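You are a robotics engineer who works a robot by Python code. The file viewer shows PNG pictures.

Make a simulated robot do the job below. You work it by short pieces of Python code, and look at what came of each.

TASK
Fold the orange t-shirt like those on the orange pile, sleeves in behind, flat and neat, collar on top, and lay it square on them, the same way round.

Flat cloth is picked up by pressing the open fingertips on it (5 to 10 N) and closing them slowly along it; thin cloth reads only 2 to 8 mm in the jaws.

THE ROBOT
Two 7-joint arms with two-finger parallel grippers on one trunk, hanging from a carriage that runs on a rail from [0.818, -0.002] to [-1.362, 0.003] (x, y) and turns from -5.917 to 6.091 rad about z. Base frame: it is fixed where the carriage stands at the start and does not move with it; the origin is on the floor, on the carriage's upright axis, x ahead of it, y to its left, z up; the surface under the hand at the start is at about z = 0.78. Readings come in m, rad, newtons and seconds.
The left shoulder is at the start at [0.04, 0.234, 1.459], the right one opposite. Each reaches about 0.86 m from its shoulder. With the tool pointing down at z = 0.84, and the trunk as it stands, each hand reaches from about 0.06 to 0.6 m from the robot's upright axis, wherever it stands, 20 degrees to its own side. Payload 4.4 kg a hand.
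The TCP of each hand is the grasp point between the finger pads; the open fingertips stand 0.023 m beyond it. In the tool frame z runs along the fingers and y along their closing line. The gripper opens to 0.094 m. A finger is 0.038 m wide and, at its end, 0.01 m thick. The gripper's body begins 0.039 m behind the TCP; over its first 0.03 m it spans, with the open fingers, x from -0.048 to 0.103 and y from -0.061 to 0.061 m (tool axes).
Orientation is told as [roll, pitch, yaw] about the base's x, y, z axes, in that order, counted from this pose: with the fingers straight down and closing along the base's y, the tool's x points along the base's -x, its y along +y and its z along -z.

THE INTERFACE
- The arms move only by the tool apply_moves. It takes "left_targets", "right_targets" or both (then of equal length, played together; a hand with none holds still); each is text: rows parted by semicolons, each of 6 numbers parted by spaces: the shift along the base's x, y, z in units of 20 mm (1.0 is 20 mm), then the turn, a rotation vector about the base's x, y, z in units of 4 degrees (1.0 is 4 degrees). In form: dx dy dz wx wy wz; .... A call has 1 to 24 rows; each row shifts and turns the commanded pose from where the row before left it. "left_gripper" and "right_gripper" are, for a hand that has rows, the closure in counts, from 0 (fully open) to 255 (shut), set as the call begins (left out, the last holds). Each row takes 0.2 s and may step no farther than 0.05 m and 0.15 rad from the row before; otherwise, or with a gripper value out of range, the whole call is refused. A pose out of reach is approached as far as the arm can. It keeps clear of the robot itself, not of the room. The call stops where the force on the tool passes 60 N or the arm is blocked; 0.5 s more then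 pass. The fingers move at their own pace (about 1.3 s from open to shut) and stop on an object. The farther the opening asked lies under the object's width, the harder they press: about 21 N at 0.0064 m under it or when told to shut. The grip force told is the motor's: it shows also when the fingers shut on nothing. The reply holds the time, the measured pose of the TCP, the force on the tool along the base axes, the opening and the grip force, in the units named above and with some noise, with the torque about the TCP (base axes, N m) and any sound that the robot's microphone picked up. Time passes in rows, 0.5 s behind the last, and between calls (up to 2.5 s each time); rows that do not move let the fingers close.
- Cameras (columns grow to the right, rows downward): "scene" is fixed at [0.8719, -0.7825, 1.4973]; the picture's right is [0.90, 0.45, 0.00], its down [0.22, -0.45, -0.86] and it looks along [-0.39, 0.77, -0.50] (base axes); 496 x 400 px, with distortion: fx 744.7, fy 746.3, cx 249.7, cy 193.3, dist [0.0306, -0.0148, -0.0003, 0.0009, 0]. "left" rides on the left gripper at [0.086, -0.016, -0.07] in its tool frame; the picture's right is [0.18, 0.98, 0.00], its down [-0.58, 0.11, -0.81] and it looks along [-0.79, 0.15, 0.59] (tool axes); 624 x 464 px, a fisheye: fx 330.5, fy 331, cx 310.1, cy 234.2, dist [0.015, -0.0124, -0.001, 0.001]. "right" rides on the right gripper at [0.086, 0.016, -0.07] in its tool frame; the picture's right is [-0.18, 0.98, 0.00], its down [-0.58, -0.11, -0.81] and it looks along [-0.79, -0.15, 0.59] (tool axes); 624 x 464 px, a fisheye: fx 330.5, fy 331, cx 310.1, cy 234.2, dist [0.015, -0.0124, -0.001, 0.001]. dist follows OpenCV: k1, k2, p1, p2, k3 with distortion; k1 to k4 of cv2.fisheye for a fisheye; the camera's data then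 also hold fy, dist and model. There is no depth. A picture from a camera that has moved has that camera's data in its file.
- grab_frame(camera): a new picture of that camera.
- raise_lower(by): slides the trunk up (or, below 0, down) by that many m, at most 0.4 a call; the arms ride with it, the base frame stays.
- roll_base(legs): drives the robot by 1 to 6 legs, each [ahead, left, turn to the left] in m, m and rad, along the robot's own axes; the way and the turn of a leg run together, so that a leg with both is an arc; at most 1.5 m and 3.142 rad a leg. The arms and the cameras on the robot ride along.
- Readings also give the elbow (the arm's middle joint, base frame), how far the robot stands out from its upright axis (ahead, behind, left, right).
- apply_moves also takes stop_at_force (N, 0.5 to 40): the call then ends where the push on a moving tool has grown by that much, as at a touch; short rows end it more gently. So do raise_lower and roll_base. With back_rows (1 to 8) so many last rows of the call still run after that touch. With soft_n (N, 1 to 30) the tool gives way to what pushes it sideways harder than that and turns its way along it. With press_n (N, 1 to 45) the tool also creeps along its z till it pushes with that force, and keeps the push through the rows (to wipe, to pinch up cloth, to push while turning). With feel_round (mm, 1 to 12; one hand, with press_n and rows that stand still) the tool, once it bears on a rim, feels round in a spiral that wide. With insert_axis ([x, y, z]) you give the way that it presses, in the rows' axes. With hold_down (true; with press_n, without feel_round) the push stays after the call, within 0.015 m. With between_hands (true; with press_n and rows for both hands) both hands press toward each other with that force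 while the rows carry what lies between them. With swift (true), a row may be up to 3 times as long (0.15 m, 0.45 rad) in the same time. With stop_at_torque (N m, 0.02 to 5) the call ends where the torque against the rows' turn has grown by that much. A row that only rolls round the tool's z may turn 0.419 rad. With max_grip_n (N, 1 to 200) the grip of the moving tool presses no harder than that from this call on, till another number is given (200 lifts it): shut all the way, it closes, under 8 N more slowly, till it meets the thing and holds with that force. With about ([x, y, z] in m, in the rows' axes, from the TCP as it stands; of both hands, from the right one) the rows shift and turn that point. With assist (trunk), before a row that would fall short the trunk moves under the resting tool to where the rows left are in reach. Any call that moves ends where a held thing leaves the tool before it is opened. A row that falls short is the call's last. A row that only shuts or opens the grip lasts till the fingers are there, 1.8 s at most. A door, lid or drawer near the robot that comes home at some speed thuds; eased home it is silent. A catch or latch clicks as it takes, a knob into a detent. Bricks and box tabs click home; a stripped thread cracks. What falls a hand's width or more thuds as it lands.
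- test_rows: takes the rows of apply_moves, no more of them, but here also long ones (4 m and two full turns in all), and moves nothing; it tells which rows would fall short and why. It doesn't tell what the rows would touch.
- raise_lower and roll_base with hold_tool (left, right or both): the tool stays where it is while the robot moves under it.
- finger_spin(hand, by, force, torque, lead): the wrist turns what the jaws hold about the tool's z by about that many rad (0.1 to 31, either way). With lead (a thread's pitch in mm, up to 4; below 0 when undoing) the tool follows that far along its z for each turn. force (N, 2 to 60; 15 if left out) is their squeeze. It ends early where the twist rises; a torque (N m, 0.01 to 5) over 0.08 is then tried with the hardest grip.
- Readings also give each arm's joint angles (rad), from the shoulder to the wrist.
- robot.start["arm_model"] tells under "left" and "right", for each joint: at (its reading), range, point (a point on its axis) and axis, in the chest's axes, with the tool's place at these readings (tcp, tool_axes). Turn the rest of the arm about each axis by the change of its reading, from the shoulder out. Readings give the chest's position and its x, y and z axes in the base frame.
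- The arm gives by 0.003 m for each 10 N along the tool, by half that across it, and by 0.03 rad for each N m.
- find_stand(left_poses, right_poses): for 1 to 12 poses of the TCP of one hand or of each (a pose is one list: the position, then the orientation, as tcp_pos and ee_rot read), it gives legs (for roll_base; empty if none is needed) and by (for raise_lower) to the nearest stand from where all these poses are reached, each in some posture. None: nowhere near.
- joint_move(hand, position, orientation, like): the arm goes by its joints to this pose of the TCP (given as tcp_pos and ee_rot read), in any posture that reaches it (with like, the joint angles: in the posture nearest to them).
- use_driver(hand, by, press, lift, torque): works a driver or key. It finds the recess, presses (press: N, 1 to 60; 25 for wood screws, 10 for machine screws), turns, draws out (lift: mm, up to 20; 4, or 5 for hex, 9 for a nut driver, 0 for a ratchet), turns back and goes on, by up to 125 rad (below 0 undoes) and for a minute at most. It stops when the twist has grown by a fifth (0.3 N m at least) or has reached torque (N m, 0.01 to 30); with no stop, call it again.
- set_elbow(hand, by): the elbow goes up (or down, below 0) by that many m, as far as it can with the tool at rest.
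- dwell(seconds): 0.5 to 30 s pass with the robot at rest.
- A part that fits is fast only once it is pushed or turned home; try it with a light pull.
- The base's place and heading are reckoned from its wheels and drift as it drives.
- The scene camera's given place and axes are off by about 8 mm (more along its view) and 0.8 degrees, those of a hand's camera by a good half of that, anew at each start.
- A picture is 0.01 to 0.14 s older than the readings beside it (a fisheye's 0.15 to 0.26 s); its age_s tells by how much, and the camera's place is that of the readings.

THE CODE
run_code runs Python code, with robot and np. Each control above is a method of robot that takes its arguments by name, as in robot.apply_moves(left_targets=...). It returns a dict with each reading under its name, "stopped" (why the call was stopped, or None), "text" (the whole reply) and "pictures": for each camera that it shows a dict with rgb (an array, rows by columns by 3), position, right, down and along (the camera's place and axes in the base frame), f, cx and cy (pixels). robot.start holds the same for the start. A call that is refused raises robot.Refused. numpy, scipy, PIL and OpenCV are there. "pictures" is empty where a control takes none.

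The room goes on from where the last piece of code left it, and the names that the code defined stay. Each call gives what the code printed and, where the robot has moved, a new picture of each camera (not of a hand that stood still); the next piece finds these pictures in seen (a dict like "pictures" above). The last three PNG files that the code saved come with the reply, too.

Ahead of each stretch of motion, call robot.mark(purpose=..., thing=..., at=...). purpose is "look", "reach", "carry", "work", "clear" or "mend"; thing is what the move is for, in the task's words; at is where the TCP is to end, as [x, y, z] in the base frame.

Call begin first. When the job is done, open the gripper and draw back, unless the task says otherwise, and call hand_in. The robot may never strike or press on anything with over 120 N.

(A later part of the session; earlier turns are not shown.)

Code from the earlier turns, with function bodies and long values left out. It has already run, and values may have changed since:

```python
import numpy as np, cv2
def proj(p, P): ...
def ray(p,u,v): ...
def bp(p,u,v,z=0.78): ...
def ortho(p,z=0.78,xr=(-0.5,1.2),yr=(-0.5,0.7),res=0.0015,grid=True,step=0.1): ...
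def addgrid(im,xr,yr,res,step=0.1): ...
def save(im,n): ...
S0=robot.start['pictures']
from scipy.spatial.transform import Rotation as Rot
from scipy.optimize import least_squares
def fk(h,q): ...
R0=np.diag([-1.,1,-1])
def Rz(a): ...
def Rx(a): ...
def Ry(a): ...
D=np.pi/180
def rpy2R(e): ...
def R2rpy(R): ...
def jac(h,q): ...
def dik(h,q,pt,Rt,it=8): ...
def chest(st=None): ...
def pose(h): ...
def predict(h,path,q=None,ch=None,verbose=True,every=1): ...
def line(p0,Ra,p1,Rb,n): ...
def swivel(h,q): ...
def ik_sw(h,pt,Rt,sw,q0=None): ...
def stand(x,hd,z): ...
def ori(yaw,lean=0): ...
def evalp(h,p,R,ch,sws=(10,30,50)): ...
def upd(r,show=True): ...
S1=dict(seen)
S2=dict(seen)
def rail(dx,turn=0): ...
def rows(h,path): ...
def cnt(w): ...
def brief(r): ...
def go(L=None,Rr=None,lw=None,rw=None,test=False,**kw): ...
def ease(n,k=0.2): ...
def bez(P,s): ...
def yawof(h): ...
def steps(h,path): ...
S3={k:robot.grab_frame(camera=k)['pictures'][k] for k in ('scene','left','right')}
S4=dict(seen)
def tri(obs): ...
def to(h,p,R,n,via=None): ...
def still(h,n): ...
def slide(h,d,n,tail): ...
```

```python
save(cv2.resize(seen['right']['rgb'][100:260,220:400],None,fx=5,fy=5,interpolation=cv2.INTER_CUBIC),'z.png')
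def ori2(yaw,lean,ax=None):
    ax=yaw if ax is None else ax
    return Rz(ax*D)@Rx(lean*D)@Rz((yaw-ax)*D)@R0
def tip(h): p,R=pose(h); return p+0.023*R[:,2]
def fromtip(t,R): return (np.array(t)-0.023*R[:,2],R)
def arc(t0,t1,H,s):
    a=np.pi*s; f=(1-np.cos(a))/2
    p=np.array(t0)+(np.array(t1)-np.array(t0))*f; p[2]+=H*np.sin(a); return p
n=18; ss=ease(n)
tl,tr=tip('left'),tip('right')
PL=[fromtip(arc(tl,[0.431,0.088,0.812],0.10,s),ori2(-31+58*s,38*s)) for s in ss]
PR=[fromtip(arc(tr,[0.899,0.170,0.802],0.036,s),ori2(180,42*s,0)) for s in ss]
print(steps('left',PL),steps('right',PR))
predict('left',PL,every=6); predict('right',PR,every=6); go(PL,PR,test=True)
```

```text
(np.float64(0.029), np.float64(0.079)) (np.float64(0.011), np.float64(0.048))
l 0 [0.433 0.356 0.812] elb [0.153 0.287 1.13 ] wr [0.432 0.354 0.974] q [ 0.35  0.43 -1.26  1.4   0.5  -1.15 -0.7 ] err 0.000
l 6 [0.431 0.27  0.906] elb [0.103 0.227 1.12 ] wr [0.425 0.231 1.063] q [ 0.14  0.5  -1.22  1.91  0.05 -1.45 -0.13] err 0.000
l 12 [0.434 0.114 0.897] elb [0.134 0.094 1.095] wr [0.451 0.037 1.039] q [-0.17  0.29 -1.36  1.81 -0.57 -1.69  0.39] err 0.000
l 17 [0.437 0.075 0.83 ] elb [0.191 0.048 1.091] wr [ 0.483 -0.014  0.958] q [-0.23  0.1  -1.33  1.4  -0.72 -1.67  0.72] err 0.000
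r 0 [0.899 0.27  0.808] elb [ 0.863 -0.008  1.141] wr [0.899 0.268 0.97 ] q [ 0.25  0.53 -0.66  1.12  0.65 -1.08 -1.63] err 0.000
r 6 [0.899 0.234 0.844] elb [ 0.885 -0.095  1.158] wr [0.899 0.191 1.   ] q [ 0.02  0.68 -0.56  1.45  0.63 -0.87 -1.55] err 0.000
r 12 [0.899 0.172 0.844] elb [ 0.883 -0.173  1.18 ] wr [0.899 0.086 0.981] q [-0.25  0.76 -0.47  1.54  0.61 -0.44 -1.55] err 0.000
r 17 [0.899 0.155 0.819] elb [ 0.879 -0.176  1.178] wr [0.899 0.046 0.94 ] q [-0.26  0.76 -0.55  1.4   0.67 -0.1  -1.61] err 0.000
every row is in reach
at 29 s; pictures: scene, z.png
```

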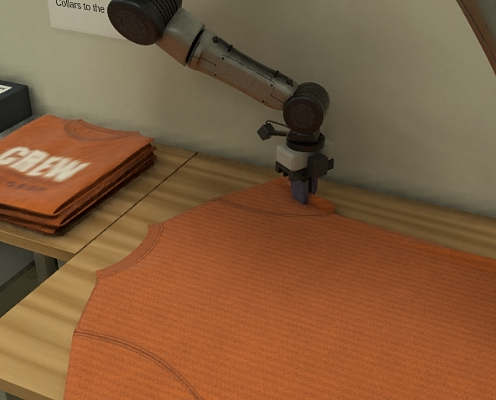

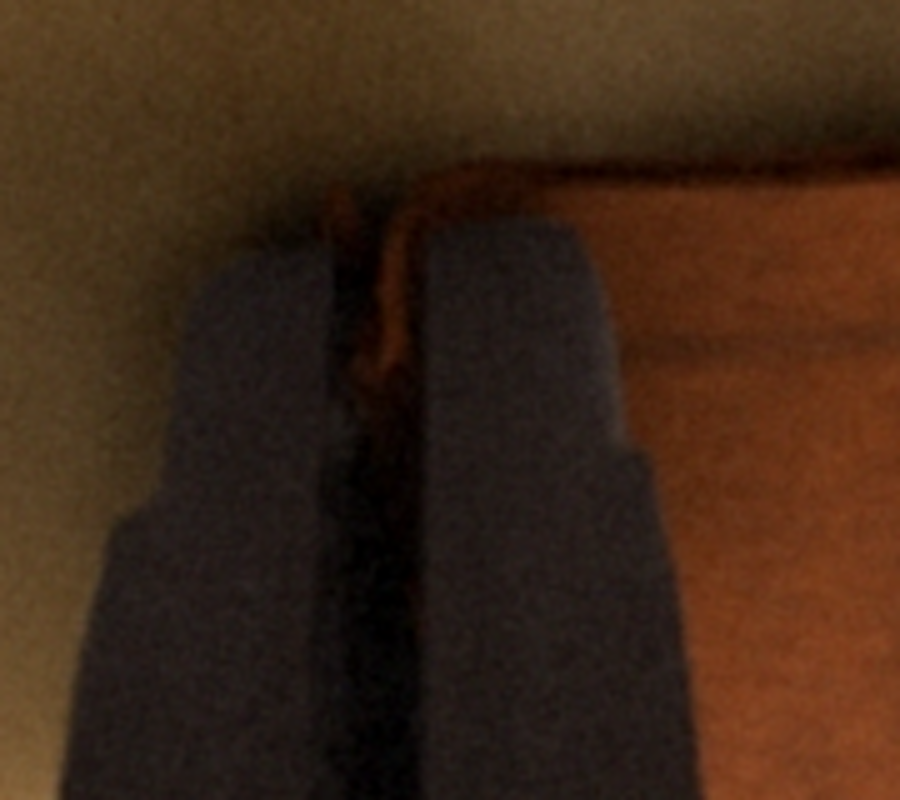

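```python
PR=[fromtip(arc(tr,[0.899,0.170,0.802],0.036,s),ori2(180,39*s,0)) for s in ss]
robot.mark(purpose='work',thing='orange t-shirt: fold far side and sleeve in',at=[0.437,0.075,0.83])
r=go(PL,PR)
```

```text
t 33.1 stopped None
left [0.4363, 0.0738, 0.8274] rot [37.8 -0.1 26.9] F [1.1, 1.1, -0.2] w 0.0048 gf 20.4 elb [0.19, 0.042, 1.093] q [-0.248, 0.099, -1.307, 1.384, -0.744, -1.651, 0.71]
right [0.8982, 0.1536, 0.818] rot [ -38.9   -0.1 -179.7] F [-1.2, -0.2, 2.0] w 0.004 gf 20.9 elb [0.88, -0.175, 1.1789] q [-0.251, 0.763, -0.548, 1.414, 0.661, -0.166, -1.604]
  > left joints allow a turn about the tool's z of: [4.538, -2.443]
  > right joints allow a turn about the tool's z of: [5.411, -4.014]
at 33 s; pictures: scene, right, left
```

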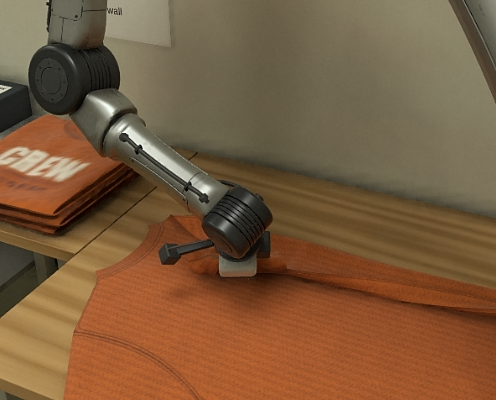

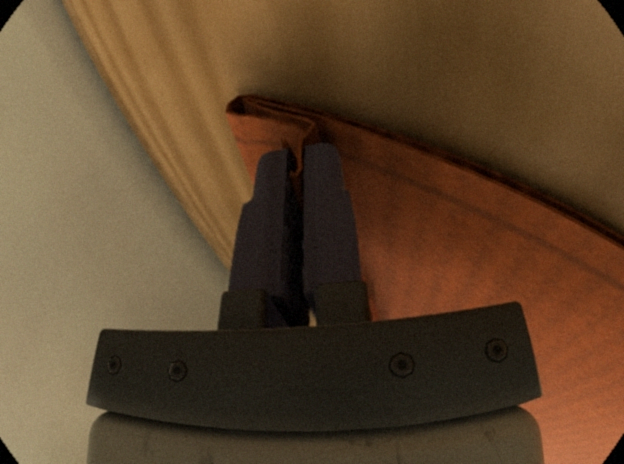

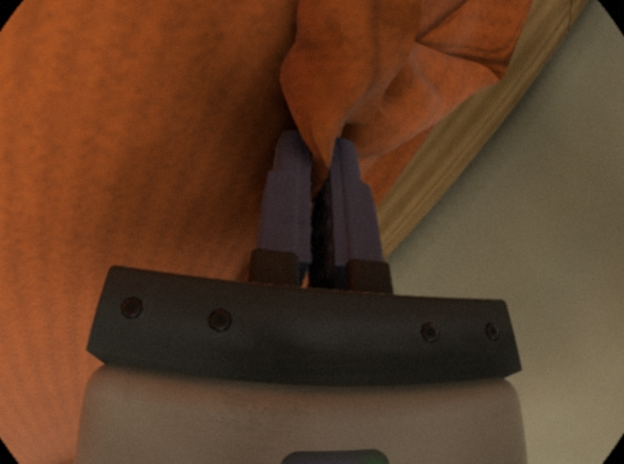

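```python
S5=dict(seen)
save(ortho(S5['scene'],0.785,xr=(0.1,0.9),yr=(-0.3,0.46),res=0.0008,step=0.05),'o1.png')
save(cv2.resize(S5['scene']['rgb'][190:340,130:496],None,fx=4,fy=4,interpolation=cv2.INTER_CUBIC),'z.png')
print('crease at hem',bp(S5['right'],228,108,0.79), bp(S5['right'],240,96,0.783))
```

```text
crease at hem [0.90959543 0.22542098 0.79      ] [0.91277168 0.22251891 0.783     ]
at 33 s; pictures: o1.png, z.png
```

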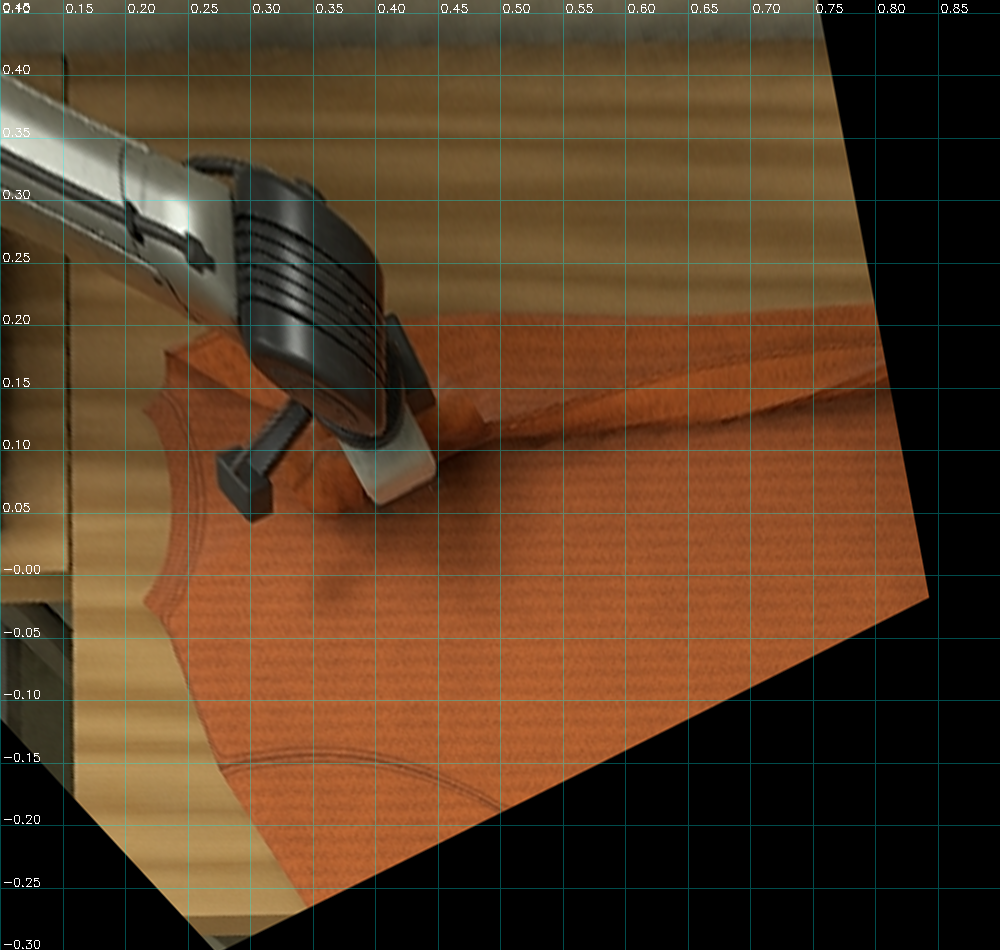

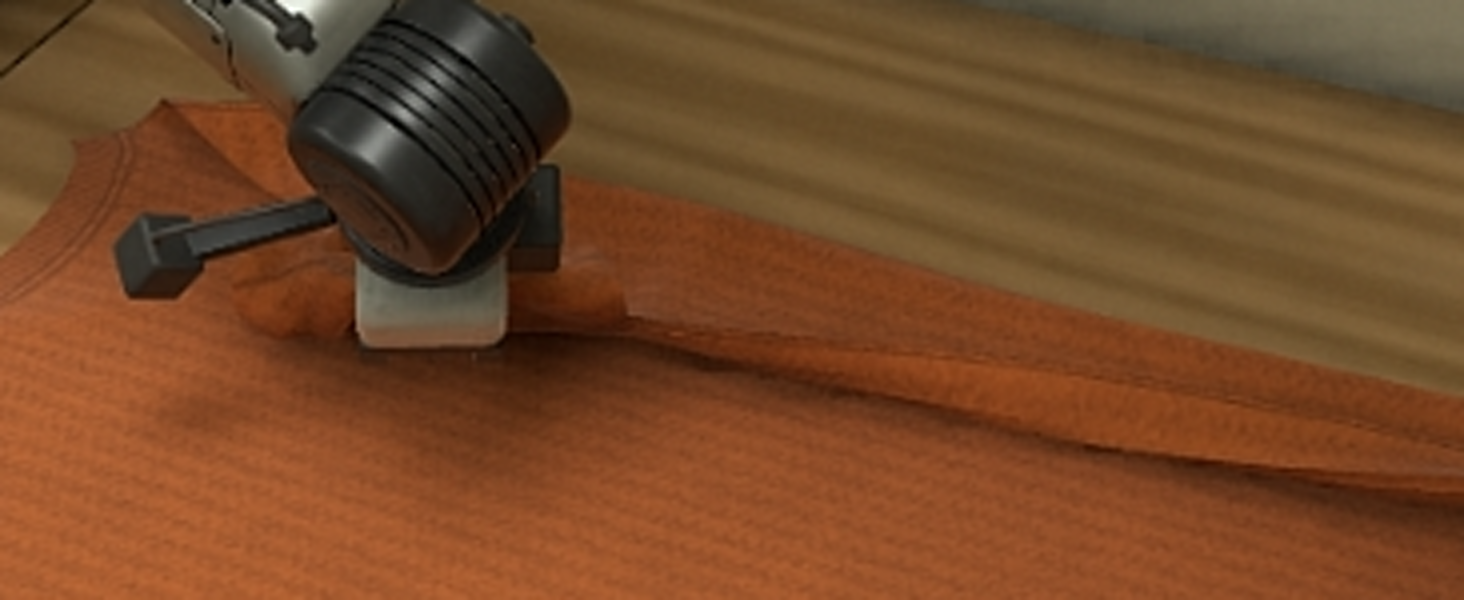

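```python
obs={
'neckF':[(S3,'scene',147,225),(S1,'left',535,48),(S3,'left',333,35)],
'neckN':[(S3,'scene',94,273),(S3,'left',490,65)],
'slvTop':[(S3,'scene',304,172),(S1,'left',262,180)],
'slvLow':[(S1,'scene',351,208),(S1,'left',162,92),(S0,'left',420,82),(S2,'right',567,204)],
'armpit':[(S1,'scene',335,217),(S1,'left',187,58),(S0,'left',388,60),(S4,'left',288,205),(S3,'right',579,135),(S2,'right',505,151)],
'shldF':[(S3,'scene',213,198),(S1,'left',417,112)],
'seamW':[(S3,'scene',197,152),(S3,'left',66,98)],
'seamF':[(S3,'scene',74,254),(S3,'left',439,107),(S2,'left',473,15)],
'pileNR':[(S3,'scene',53,215),(S3,'left',418,178),(S2,'left',456,88)],
'pileNeckR':[(S3,'scene',138,131),(S2,'left',80,125)],
'hemF':[(S3,'right',250,212),(S4,'right',233,86),(S0,'left',317,253),(S0,'right',590,177)],
'hemN':[(S0,'right',336,199),(S1,'right',374,263)],
}
def montage(obs,hw=12,k=8,cols=7):
    T=[]
    for nme,l in obs.items():
        for S,c,u,v in l:
            im=S[c]['rgb']; M=np.float32([[k,0,(hw-u)*k],[0,k,(hw-v)*k]])
            t=cv2.warpAffine(im,M,(2*hw*k,2*hw*k),flags=cv2.INTER_CUBIC); t=np.clip(t*1.3,0,255).astype(np.uint8)
            cv2.circle(t,(hw*k,hw*k),3,(0,255,255),1); cv2.putText(t,nme+' '+c[0],(2,14),0,0.5,(255,255,255),1); T.append(t)
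    while len(T)%cols: T.append(T[0]*0)
    return np.vstack([np.hstack(T[i:i+cols]) for i in range(0,len(T),cols)])
save(montage(obs),'z.png')
```

```text
at 33 s; pictures: z.png
```

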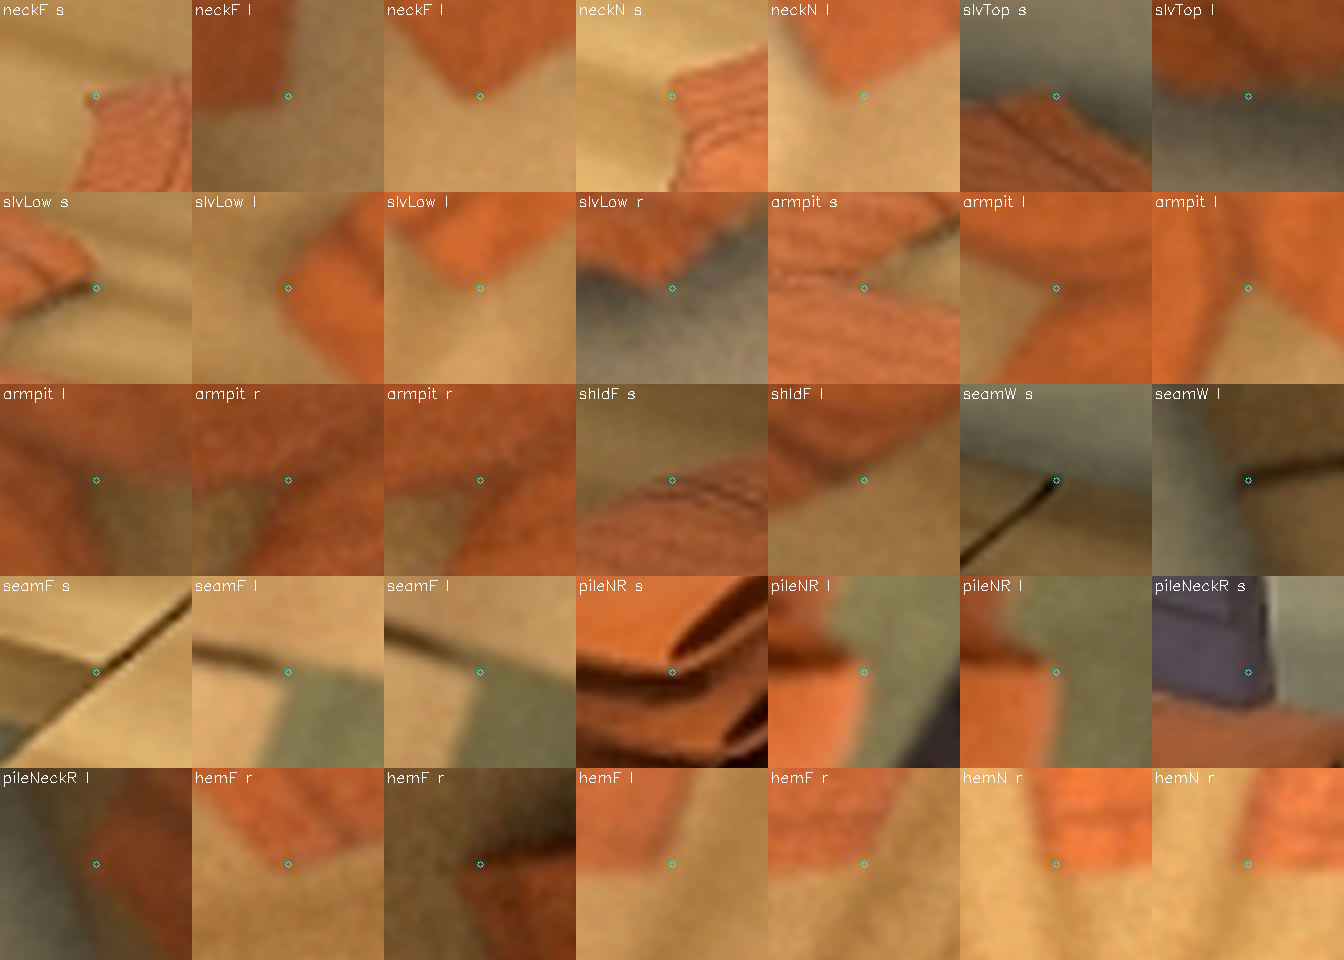

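```python
obs={
'neckF':[(S3,'scene',145.7,225.2),(S1,'left',535,49.3),(S3,'left',332,36)],
'neckN':[(S3,'scene',93.6,271),(S3,'left',486.5,65.5)],
'slvLow':[(S1,'scene',351.5,207),(S1,'left',159.8,92.3),(S0,'left',418.3,82),(S2,'right',565,204)],
'armpit':[(S1,'scene',334,215.8),(S1,'left',187.5,58.5),(S0,'left',388,59.7),(S4,'left',286.5,203.5),(S3,'right',579,135),(S2,'right',505,151)],
'shldF':[(S3,'scene',213,198),(S1,'left',415,112)],
'seamW':[(S3,'scene',197,152),(S3,'left',64.5,98)],
'seamF':[(S3,'scene',75,253.5),(S3,'left',439,107),(S2,'left',472.5,14)],
'pileNR':[(S3,'scene',53,214.5),(S3,'left',418.5,177.5),(S2,'left',456.5,87.5)],
'pileNeckR':[(S1,'scene',138.7,131.3),(S2,'left',79,124.5)],
'pileW':[(S1,'scene',91,163),(S2,'left',243,118),(S3,'left',249,202)],
'hemF':[(S3,'right',249,213.5),(S4,'right',230,86.5),(S0,'left',315.5,254),(S0,'right',589.5,177.5)],
'hemN':[(S0,'right',335,200),(S1,'right',372.5,263.5)],
}
zp={'seamW':0.78,'seamF':0.78,'neckF':0.7845,'neckN':0.7845,'slvLow':0.7845,'armpit':0.7845,'shldF':0.7845,'hemF':0.7845,'hemN':0.7845}
names=list(obs); cams=['scene','left','right']
def corr(p,x):
    A=np.stack([p['right'],p['down'],p['along']],1); B=A@Rot.from_rotvec(x[:3]).as_matrix()
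    q=dict(p); q['right'],q['down'],q['along']=B.T; q['position']=p['position']+A@x[3:6]; return q
def res(x):
    out=[]
    for i,nm in enumerate(names):
        X=x[18+3*i:21+3*i]
        for S,c,u,v in obs[nm]:
            j=cams.index(c); out+=list((proj(corr(S[c],x[6*j:6*j+6]),X)-[u,v])/(0.7 if c=='scene' else 1.3))
        if nm in zp: out.append((X[2]-zp[nm])/0.001)
    out+=list(x[0:3]/(0.6*D))+list(x[3:6]/np.array([0.006,0.006,0.01]))
    for j in (1,2): out+=list(x[6*j:6*j+3]/(0.35*D))+list(x[6*j+3:6*j+6]/0.003)
    return np.array(out)
x0=np.r_[np.zeros(18),np.concatenate([bp(obs[n][-1][0][obs[n][-1][1]],*obs[n][-1][2:],zp.get(n,0.83)) for n in names])]
f=least_squares(res,x0,loss='soft_l1',x_scale=0.01); print(f.cost,np.round(f.fun,1))
CAL={c:f.x[6*j:6*j+6] for j,c in enumerate(cams)}
for c in cams: print(c,(CAL[c][:3]/D).round(2),CAL[c][3:].round(4))
for i,nm in enumerate(names): print(nm,f.x[18+3*i:21+3*i].round(4))
def cal(S): return {c:corr(S[c],CAL[c]) for c in S}
C5=cal(S5)
save(ortho(C5['scene'],0.788,xr=(0.1,0.9),yr=(-0.3,0.46),res=0.0008,step=0.05),'o1.png')
kw=dict(xr=(-0.3,0.2),yr=(-0.05,0.5),res=0.001,step=0.05)
save(np.hstack([ortho(cal(S2)['left'],0.828,**kw),ortho(cal(S1)['left'],0.828,**kw),ortho(cal(S4)['scene'],0.828,**kw)]),'o2.png')
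print('crease at hem',bp(C5['right'],228,108,0.79), bp(C5['right'],240,96,0.783))
```

```text
84.932869003291 [  0.5  -0.3   0.1  -0.6  -0.1   0.6  -0.2   0.5   0.    0.2   0.6  -0.2   0.3  -0.6   0.6   0.2   0.2  -0.3 -59.6 -15.7   0.4  -1.    0.9  -0.1  -0.3   0.1  -0.8  -0.    0.3   0.5   1.6  -1.1   0.8
  -0.2  -0.3   0.   -0.3  -0.    0.1   1.    0.7   0.3   1.4   0.2   0.8   0.2  -0.1   0.8   0.3   0.2  -0.2  -0.8  -0.4  -0.1  -0.2   0.   -0.7  -0.3  -0.   -0.2  -0.2  -0.6  -0.3   0.2  -0.6  -0.5
   0.    1.2   0.3   0.1  -0.5  -0.6   0.    0.9  -0.3   0.2  -0.3   0.5   0.3  -0.5   0.    0.4   0.7   0.4   0.5  -0.5   0.7  -0.   -0.   -0.1  -0.    0.5  -0.2   0.    0.3   0.4   0.7  -1.3   0.8]
scene [0.23 0.42 0.22] [ 0.0031 -0.0027  0.0071]
left [-0.02 -0.01 -0.04] [-0.0001  0.0015 -0.0005]
right [0.01 0.11 0.14] [ 0.0021 -0.0038  0.0023]
neckF [0.2146 0.151  0.7843]
neckN [ 0.2147 -0.003   0.7843]
slvLow [0.5226 0.3708 0.7849]
armpit [0.5038 0.3244 0.7843]
shldF [0.2764 0.2859 0.7846]
seamW [0.153  0.4462 0.7802]
seamF [0.153  0.0289 0.7798]
pileNR [0.0976 0.0479 0.8321]
pileNeckR [0.038  0.4004 0.8251]
pileW [0.0479 0.2226 0.8366]
hemF [0.9219 0.3209 0.7847]
hemN [ 0.9202 -0.1765  0.7845]
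crease at hem [0.9149738  0.21727827 0.79      ] [0.91746113 0.2153507  0.783     ]
at 33 s; pictures: o1.png, o2.png
```

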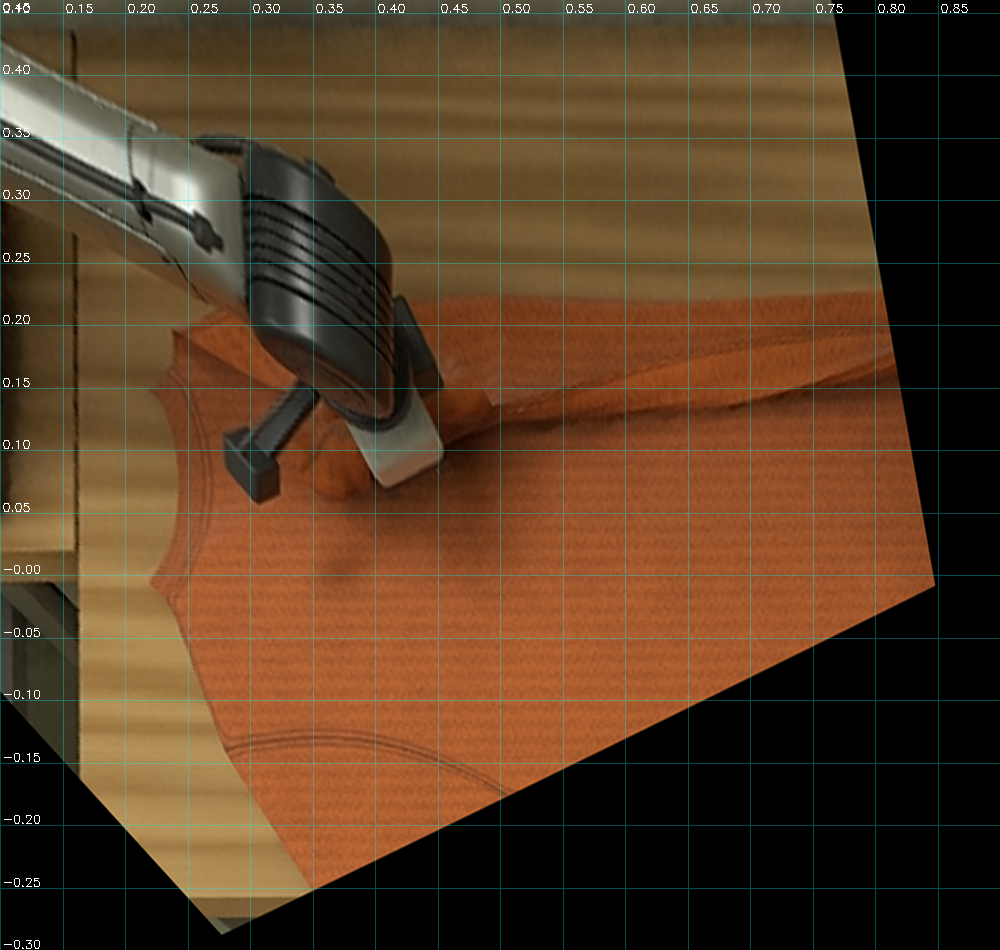

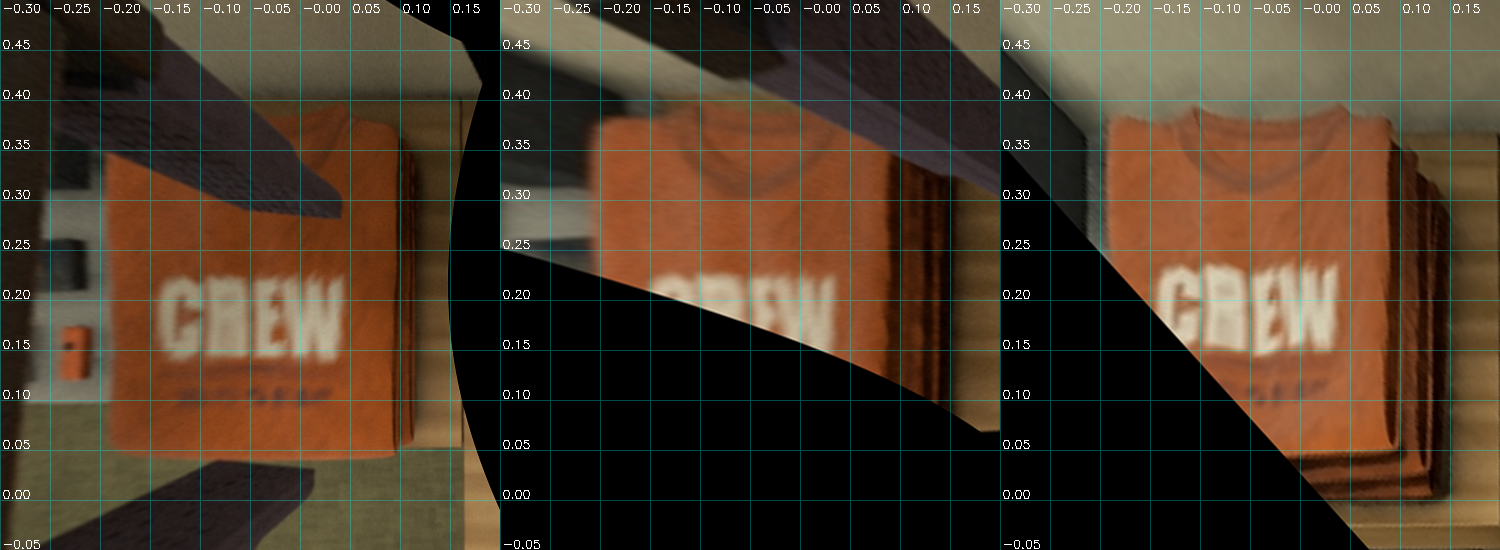

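```python
obs['slvLow']=obs['slvLow'][:3]
f=least_squares(res,f.x,loss='soft_l1',x_scale=0.01); CAL={c:f.x[6*j:6*j+6] for j,c in enumerate(cams)}
for c in cams: print(c,(CAL[c][:3]/D).round(2),CAL[c][3:].round(4))
for i,nm in enumerate(names): print(nm,f.x[18+3*i:21+3*i].round(4))
def totip(h,t,R,n,via=None):
    t0=tip(h); Ra=pose(h)[1]; w=Rot.from_matrix(R@Ra.T).as_rotvec(); P=[t0]+([] if via is None else list(via))+[t]
    return [fromtip(bez(P,s),Rot.from_rotvec(w*s).as_matrix()@Ra) for s in ease(n)]
robot.mark(purpose='work',thing='orange t-shirt: lay far side down',at=[0.431,0.086,0.816])
r=go(totip('left',[0.431,0.086,0.794],ori(22),7),totip('right',[0.899,0.167,0.792],ori(180),7))
def sweep(h,dirn,zs,ds):
    t=tip(h); R=pose(h)[1]; dirn=np.array(dirn,float)
    return [fromtip([t[0]+dirn[0]*d,t[1]+dirn[1]*d,z],R) for d,z in zip(ds,zs)]
ds=[0.006,0.013,0.021,0.031,0.043,0.057,0.072,0.087,0.102,0.117,0.135,0.155,0.17,0.18]
zs=np.array([0,0,0,0,0,0,0,0,0,0.004,0.018,0.045,0.075,0.10])
robot.mark(purpose='clear',thing='orange t-shirt: far side',at=[0.46,-0.09,0.915])
PL=sweep('left',[0.2,-0.98],0.792+zs,ds); PR=sweep('right',[0,-1],0.7905+zs,ds)
predict('left',PL,every=20); predict('right',PR,every=20)
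r=go(PL,PR,lw=0.07,rw=0.07)
```

```text
scene [0.22 0.43 0.28] [ 0.0031 -0.0028  0.0067]
left [-0.03 -0.04 -0.01] [-0.0002  0.0014 -0.0005]
right [-0.    0.14  0.17] [ 0.0023 -0.0032  0.0016]
neckF [0.2147 0.1511 0.7843]
neckN [ 0.2146 -0.0029  0.7843]
slvLow [0.5233 0.3705 0.7845]
armpit [0.5036 0.3243 0.7845]
shldF [0.2766 0.2859 0.7846]
seamW [0.1533 0.4462 0.7802]
seamF [0.1529 0.029  0.7798]
pileNR [0.0976 0.0481 0.8322]
pileNeckR [0.0385 0.4002 0.8254]
pileW [0.0481 0.2227 0.8367]
hemF [0.9216 0.3208 0.785 ]
hemN [ 0.9215 -0.1758  0.7845]
t 35.7 stopped None
left [0.4306, 0.0868, 0.8159] rot [-0.1  0.1 22.1] F [0.6, -0.6, 1.5] w 0.0048 gf 21.3 elb [0.126, 0.091, 1.098] q [-0.201, 0.302, -1.178, 1.644, -0.073, -1.292, 0.391]
right [0.8992, 0.1684, 0.8157] rot [  -0.2    0.  -180. ] F [-1.7, 0.6, 3.7] w 0.004 gf 21.4 elb [0.889, -0.102, 1.162] q [0.005, 0.707, -0.63, 1.4, 0.656, -1.042, -1.539]
  > left joints allow a turn about the tool's z of: [4.538, -2.269]
  > right joints allow a turn about the tool's z of: [4.712, -1.745]
l 0 [0.432 0.081 0.815] elb [0.128 0.088 1.098] wr [0.432 0.081 0.977] q [-0.21  0.29 -1.18  1.64 -0.08 -1.29  0.4 ] err 0.000
l 13 [ 0.467 -0.09   0.915] elb [ 0.149 -0.023  1.12 ] wr [ 0.467 -0.089  1.077] q [-0.46  0.14 -1.38  1.75 -0.42 -1.53  0.55] err 0.000
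r 0 [0.899 0.162 0.813] elb [ 0.889 -0.106  1.163] wr [0.899 0.162 0.976] q [-0.01  0.71 -0.63  1.4   0.66 -1.03 -1.54] err 0.000
r 13 [ 0.899 -0.012  0.913] elb [ 0.957 -0.231  1.312] wr [ 0.899 -0.012  1.076] q [-0.62  1.16 -0.43  1.93  0.63 -0.84 -1.23] err 0.000
t 39.4 stopped None
left [0.466, -0.0908, 0.9151] rot [ 0.2 -0.1 22.3] F [0.0, -1.0, -0.1] w 0.0696 gf 0.0 elb [0.149, -0.022, 1.119] q [-0.454, 0.141, -1.384, 1.754, -0.422, -1.531, 0.565]
right [0.8988, -0.0122, 0.9122] rot [   0.    0. -180.] F [0.3, -0.4, 1.3] w 0.0702 gf 0.0 elb [0.954, -0.233, 1.309] q [-0.625, 1.15, -0.414, 1.932, 0.634, -0.846, -1.243]
  > left joints allow a turn about the tool's z of: [3.665, -2.443]
  > right joints allow a turn about the tool's z of: [4.887, -2.094]
at 40 s; pictures: scene, right, left
```

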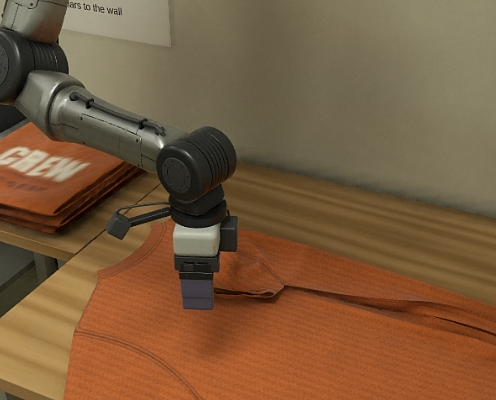

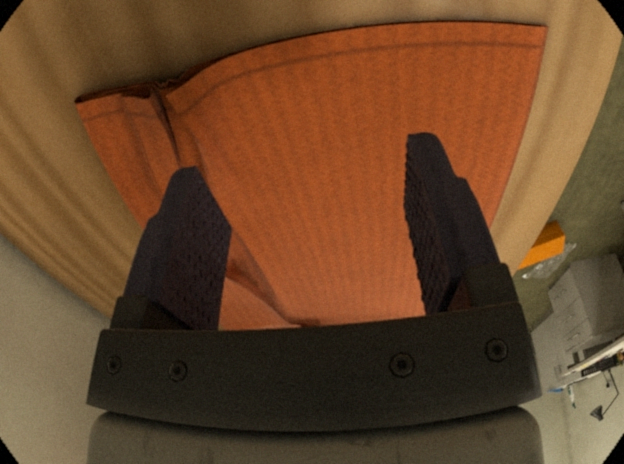

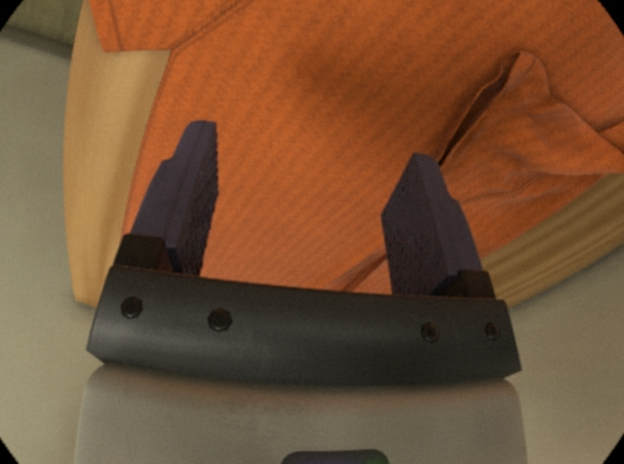

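```python
S6=dict(seen); C6=cal(S6)
def zoom(p,u0,u1,v0,v1,k,g=1.25): return np.clip(cv2.resize(p['rgb'][v0:v1,u0:u1],None,fx=k,fy=k,interpolation=cv2.INTER_CUBIC)*g,0,255).astype(np.uint8)
save(zoom(S6['scene'],196,496,215,365,5),'z.png')
save(np.hstack([zoom(S6['right'],50,330,50,330,2.5),zoom(S6['left'],344,624,20,300,2.5)]),'z2.png')
kw=dict(xr=(0.2,1.0),yr=(-0.32,0.3),res=0.001,step=0.05)
save(np.hstack([ortho(C6['left'],0.787,**kw),ortho(C6['right'],0.787,**kw)]),'o1.png')
```

```text
at 40 s; pictures: z.png, z2.png, o1.png
```

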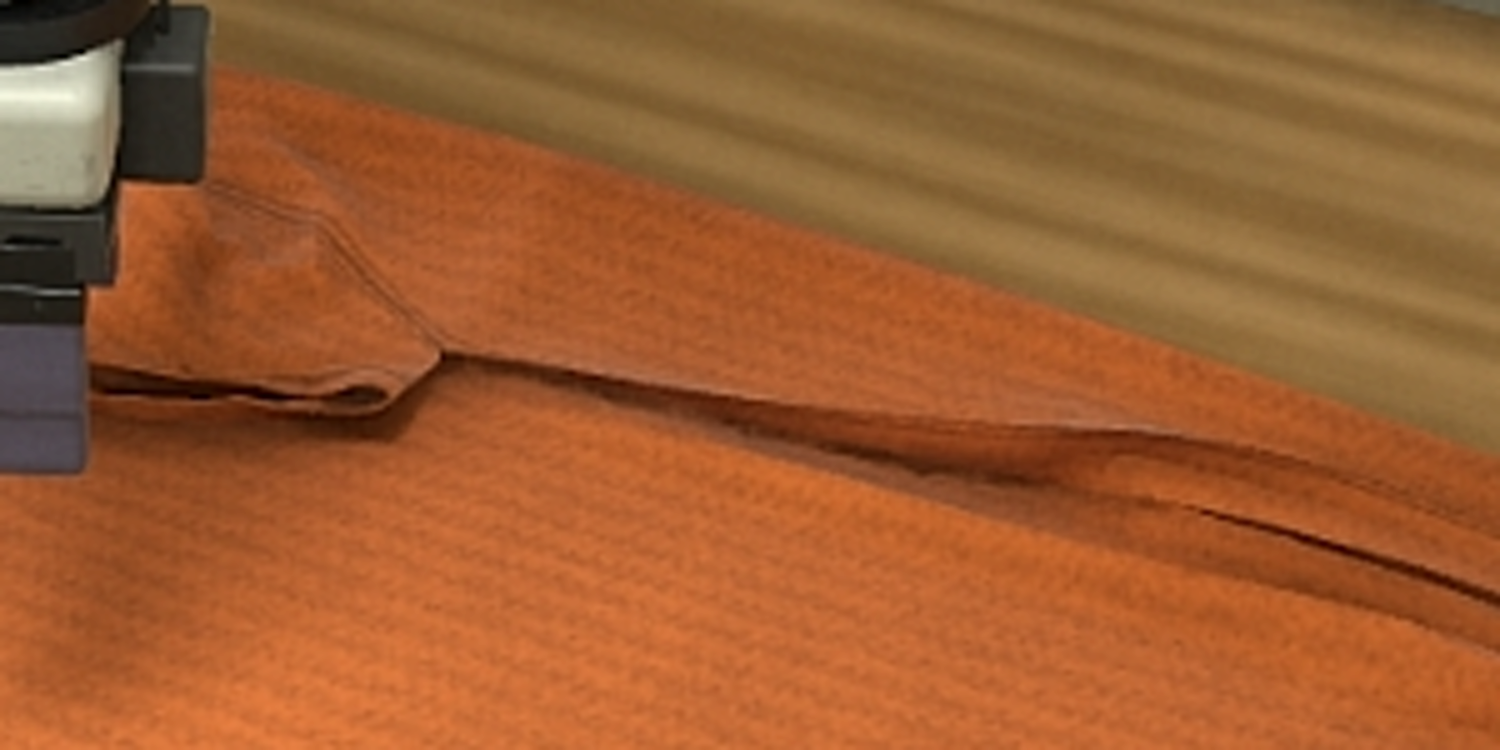

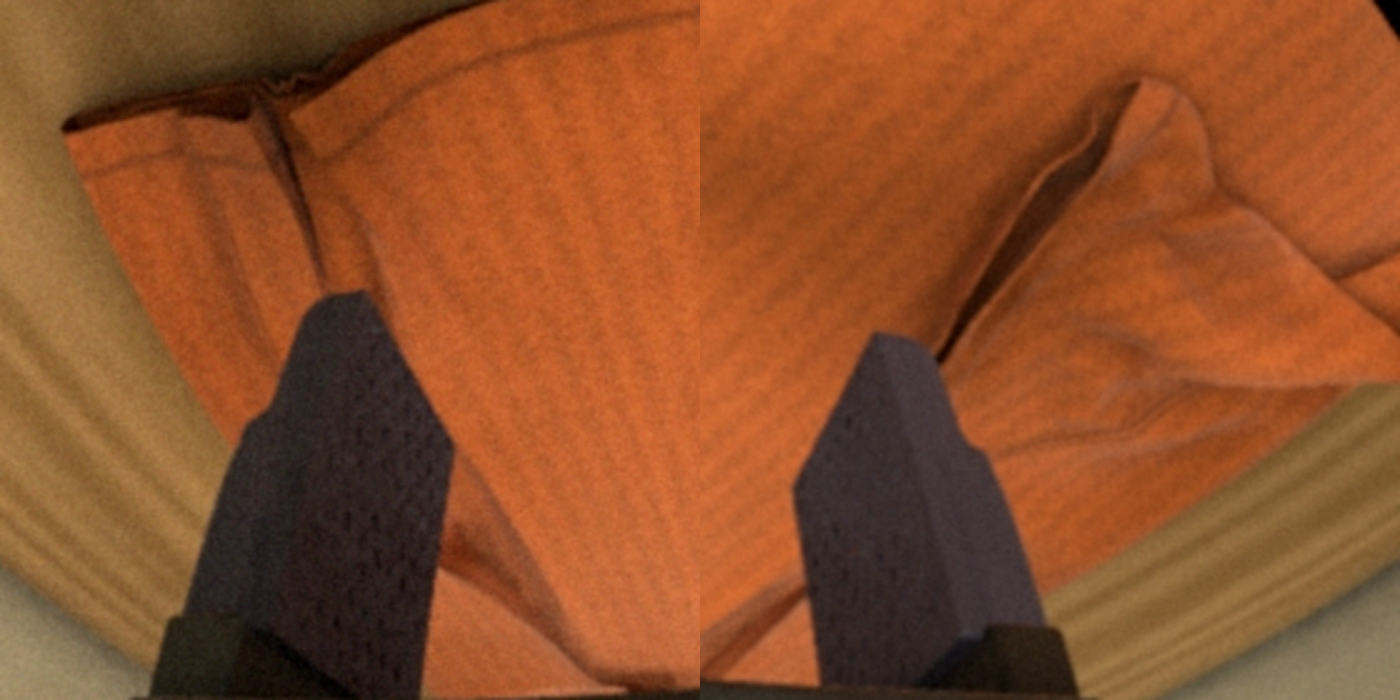

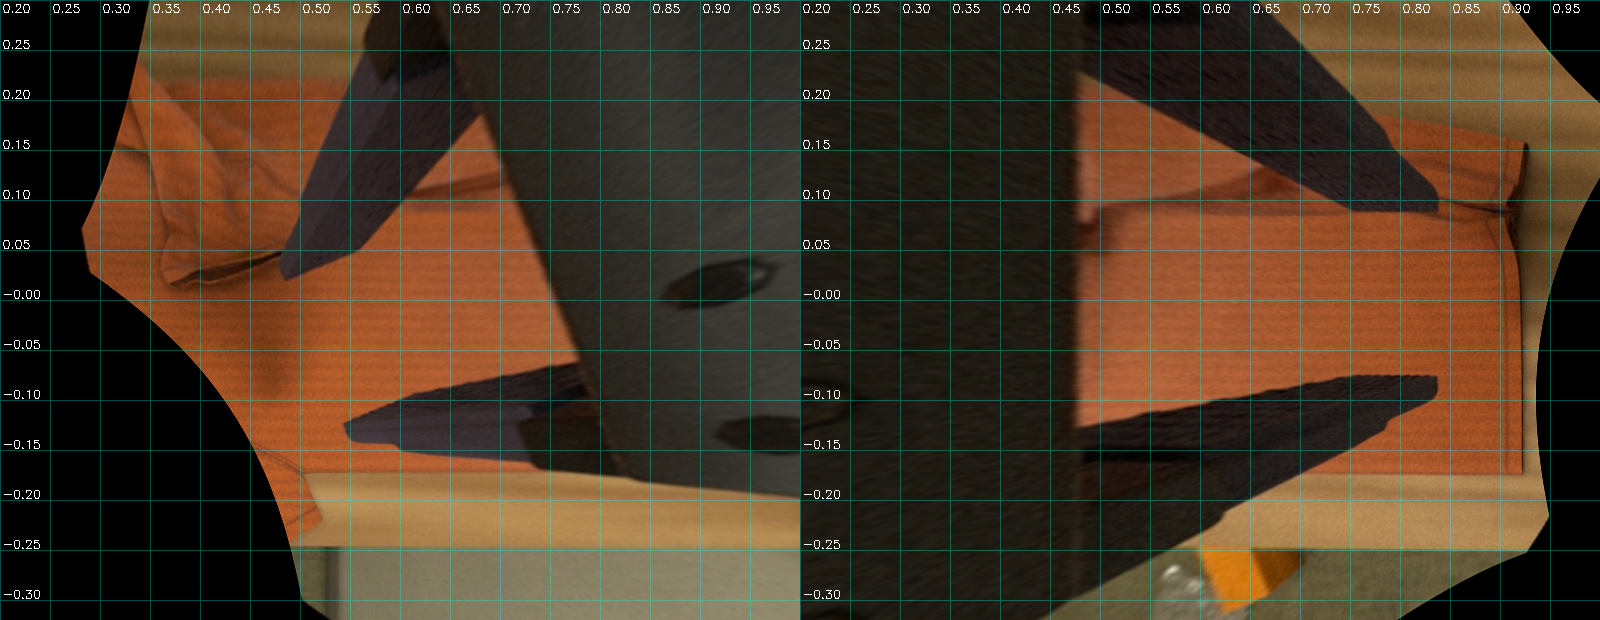

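```python
C5=cal(S5)
kw=dict(xr=(0.15,0.55),yr=(-0.05,0.32),res=0.0006,step=0.05)
save(np.hstack([ortho(C5['left'],0.792,**kw),ortho(C6['left'],0.792,**kw)]),'o1.png')
save(np.hstack([zoom(S5['left'],260,600,0,280,2.5),zoom(S6['left'],384,624,0,280,2.5)]),'z2.png')
save(ortho(C6['scene'],0.79,xr=(0.1,0.9),yr=(-0.3,0.3),res=0.0007,step=0.05),'o2.png')
```

```text
at 40 s; pictures: o1.png, z2.png, o2.png
```

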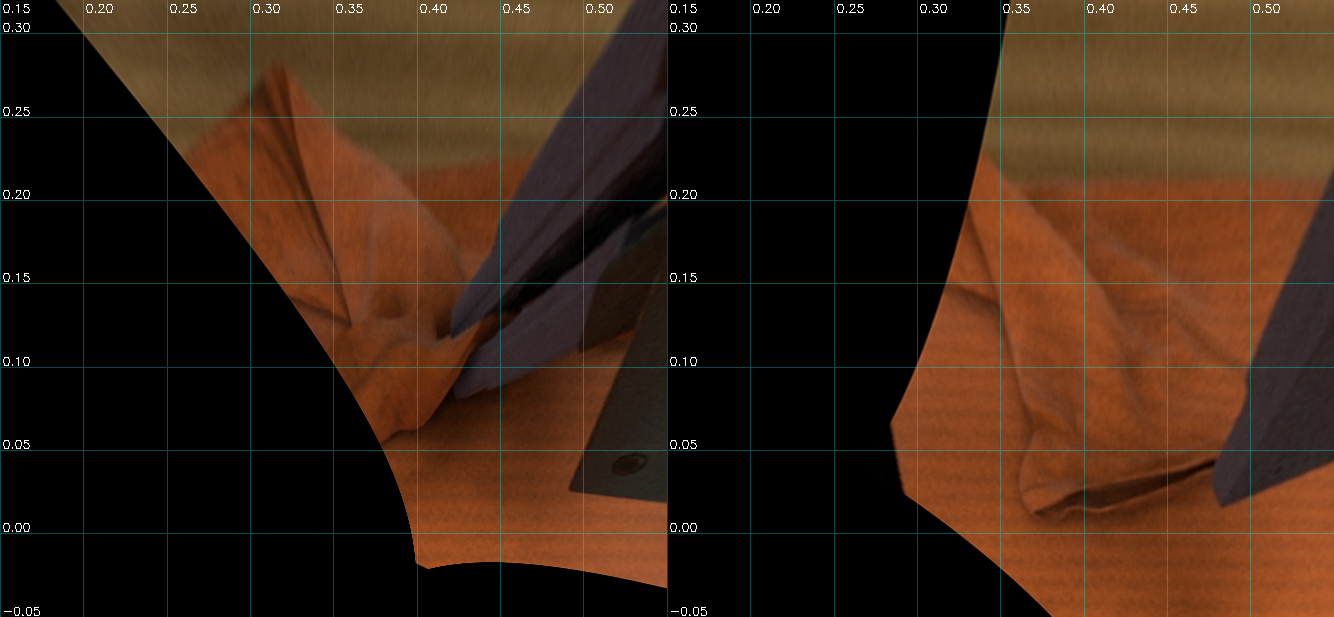

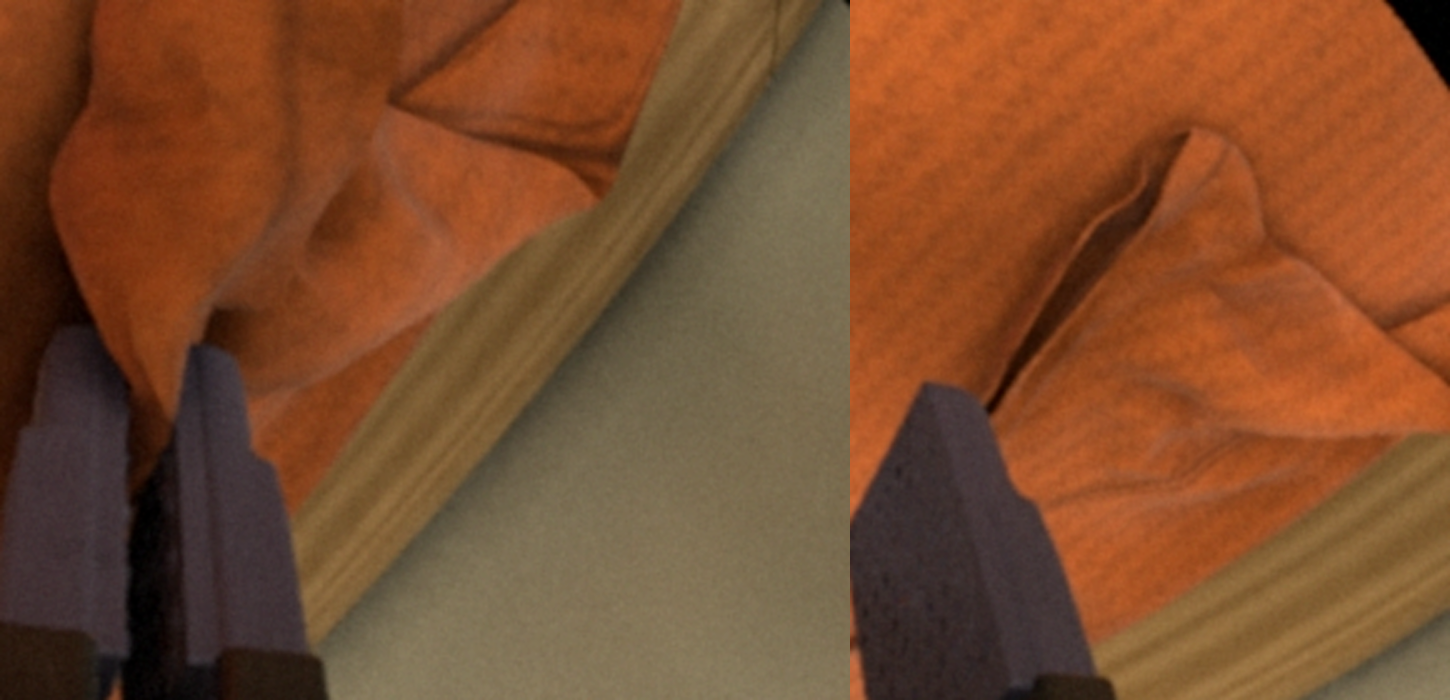

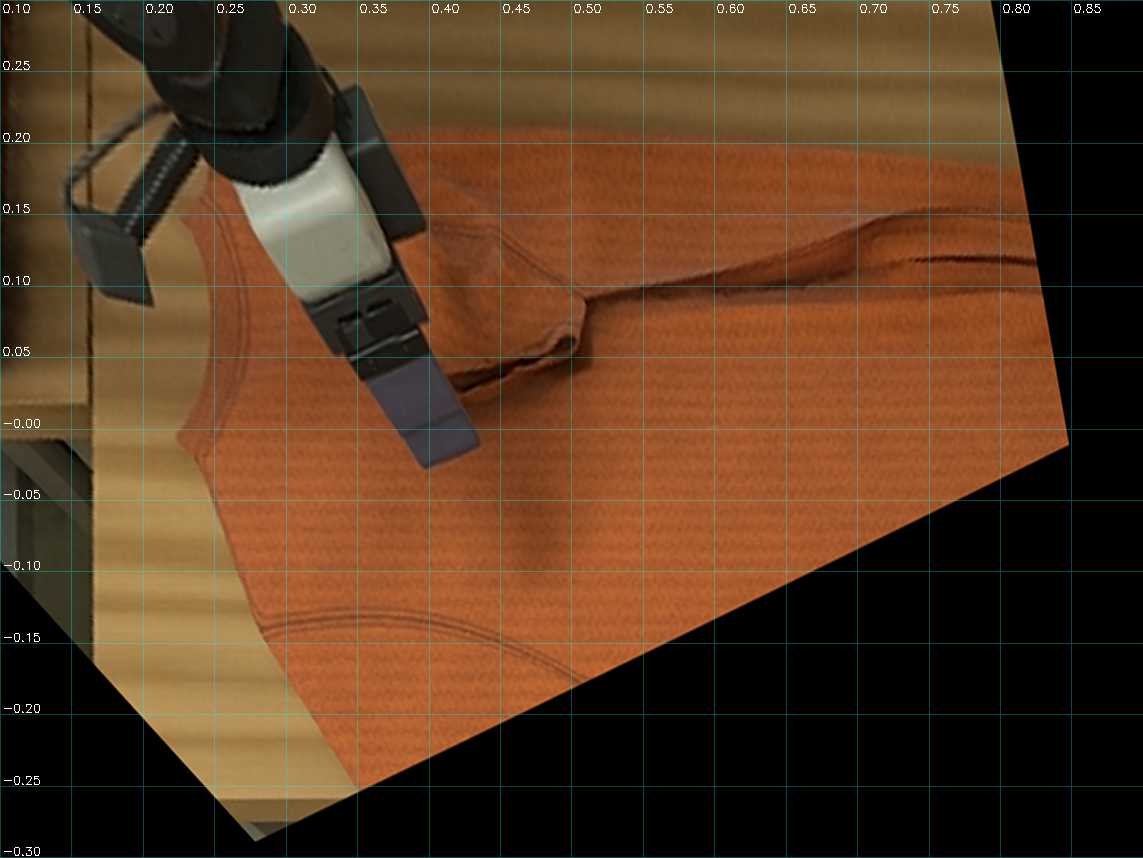

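```python
PL=to('left',[0.30,0.16,0.90],ori(80),10,via=[[0.38,0.03,0.94]])
PR=to('right',[0.885,0.135,0.845],ori(172),10,via=[[0.89,0.09,0.90]])
print(steps('left',PL),steps('right',PR))
a=predict('left',PL,every=3); b=predict('right',PR,every=3)
if max(o[2][3][0] for o in b)<0.965 and max(o[2][3][1] for o in a)<0.33:
    robot.mark(purpose='mend',thing='orange t-shirt: far shoulder and far hem corner',at=[0.30,0.16,0.90])
    r=go(PL,PR,lw=0.05,rw=0.02)
```

```text
(np.float64(0.036), np.float64(0.117)) (np.float64(0.022), np.float64(0.016))
l 0 [ 0.458 -0.08   0.917] elb [ 0.139 -0.019  1.12 ] wr [ 0.458 -0.08   1.079] q [-0.46  0.17 -1.36  1.79 -0.42 -1.53  0.59] err 0.000
l 3 [0.401 0.003 0.925] elb [0.077 0.002 1.134] wr [0.401 0.003 1.087] q [-0.5   0.34 -1.16  2.02 -0.33 -1.52  0.74] err 0.000
l 6 [0.343 0.091 0.917] elb [0.031 0.028 1.151] wr [0.343 0.091 1.079] q [-0.52  0.48 -0.9   2.12 -0.14 -1.44  0.91] err 0.000
l 9 [0.3  0.16 0.9 ] elb [0.009 0.048 1.16 ] wr [0.3   0.16  1.062] q [-0.52  0.55 -0.69  2.1   0.03 -1.36  1.03] err 0.000
r 0 [ 0.898 -0.003  0.911] elb [ 0.952 -0.231  1.301] wr [ 0.898 -0.003  1.073] q [-0.59  1.13 -0.42  1.93  0.64 -0.87 -1.25] err 0.000
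r 3 [0.893 0.058 0.897] elb [ 0.933 -0.205  1.248] wr [0.893 0.058 1.059] q [-0.38  1.   -0.47  1.85  0.66 -1.03 -1.29] err 0.000
r 6 [0.888 0.107 0.871] elb [ 0.911 -0.171  1.203] wr [0.888 0.107 1.033] q [-0.22  0.86 -0.52  1.73  0.64 -1.1  -1.32] err 0.000
r 9 [0.885 0.135 0.845] elb [ 0.893 -0.144  1.177] wr [0.885 0.135 1.007] q [-0.13  0.77 -0.55  1.6   0.62 -1.1  -1.34] err 0.000
t 42.1 stopped None
left [0.2995, 0.1602, 0.8998] rot [-0.5  0.3 79.9] F [0.0, 0.4, 0.0] w 0.0496 gf 0.0 elb [0.008, 0.048, 1.161] q [-0.522, 0.552, -0.684, 2.098, 0.045, -1.354, 1.023]
right [0.8847, 0.1344, 0.8454] rot [  0.1   0.2 172.1] F [0.0, 0.7, 2.1] w 0.0198 gf 0.0 elb [0.896, -0.144, 1.179] q [-0.127, 0.777, -0.564, 1.602, 0.621, -1.1, -1.323]
  > left joints allow a turn about the tool's z of: [5.411, -1.92]
  > right joints allow a turn about the tool's z of: [4.189, -2.793]
at 42 s; pictures: scene, right, left
```

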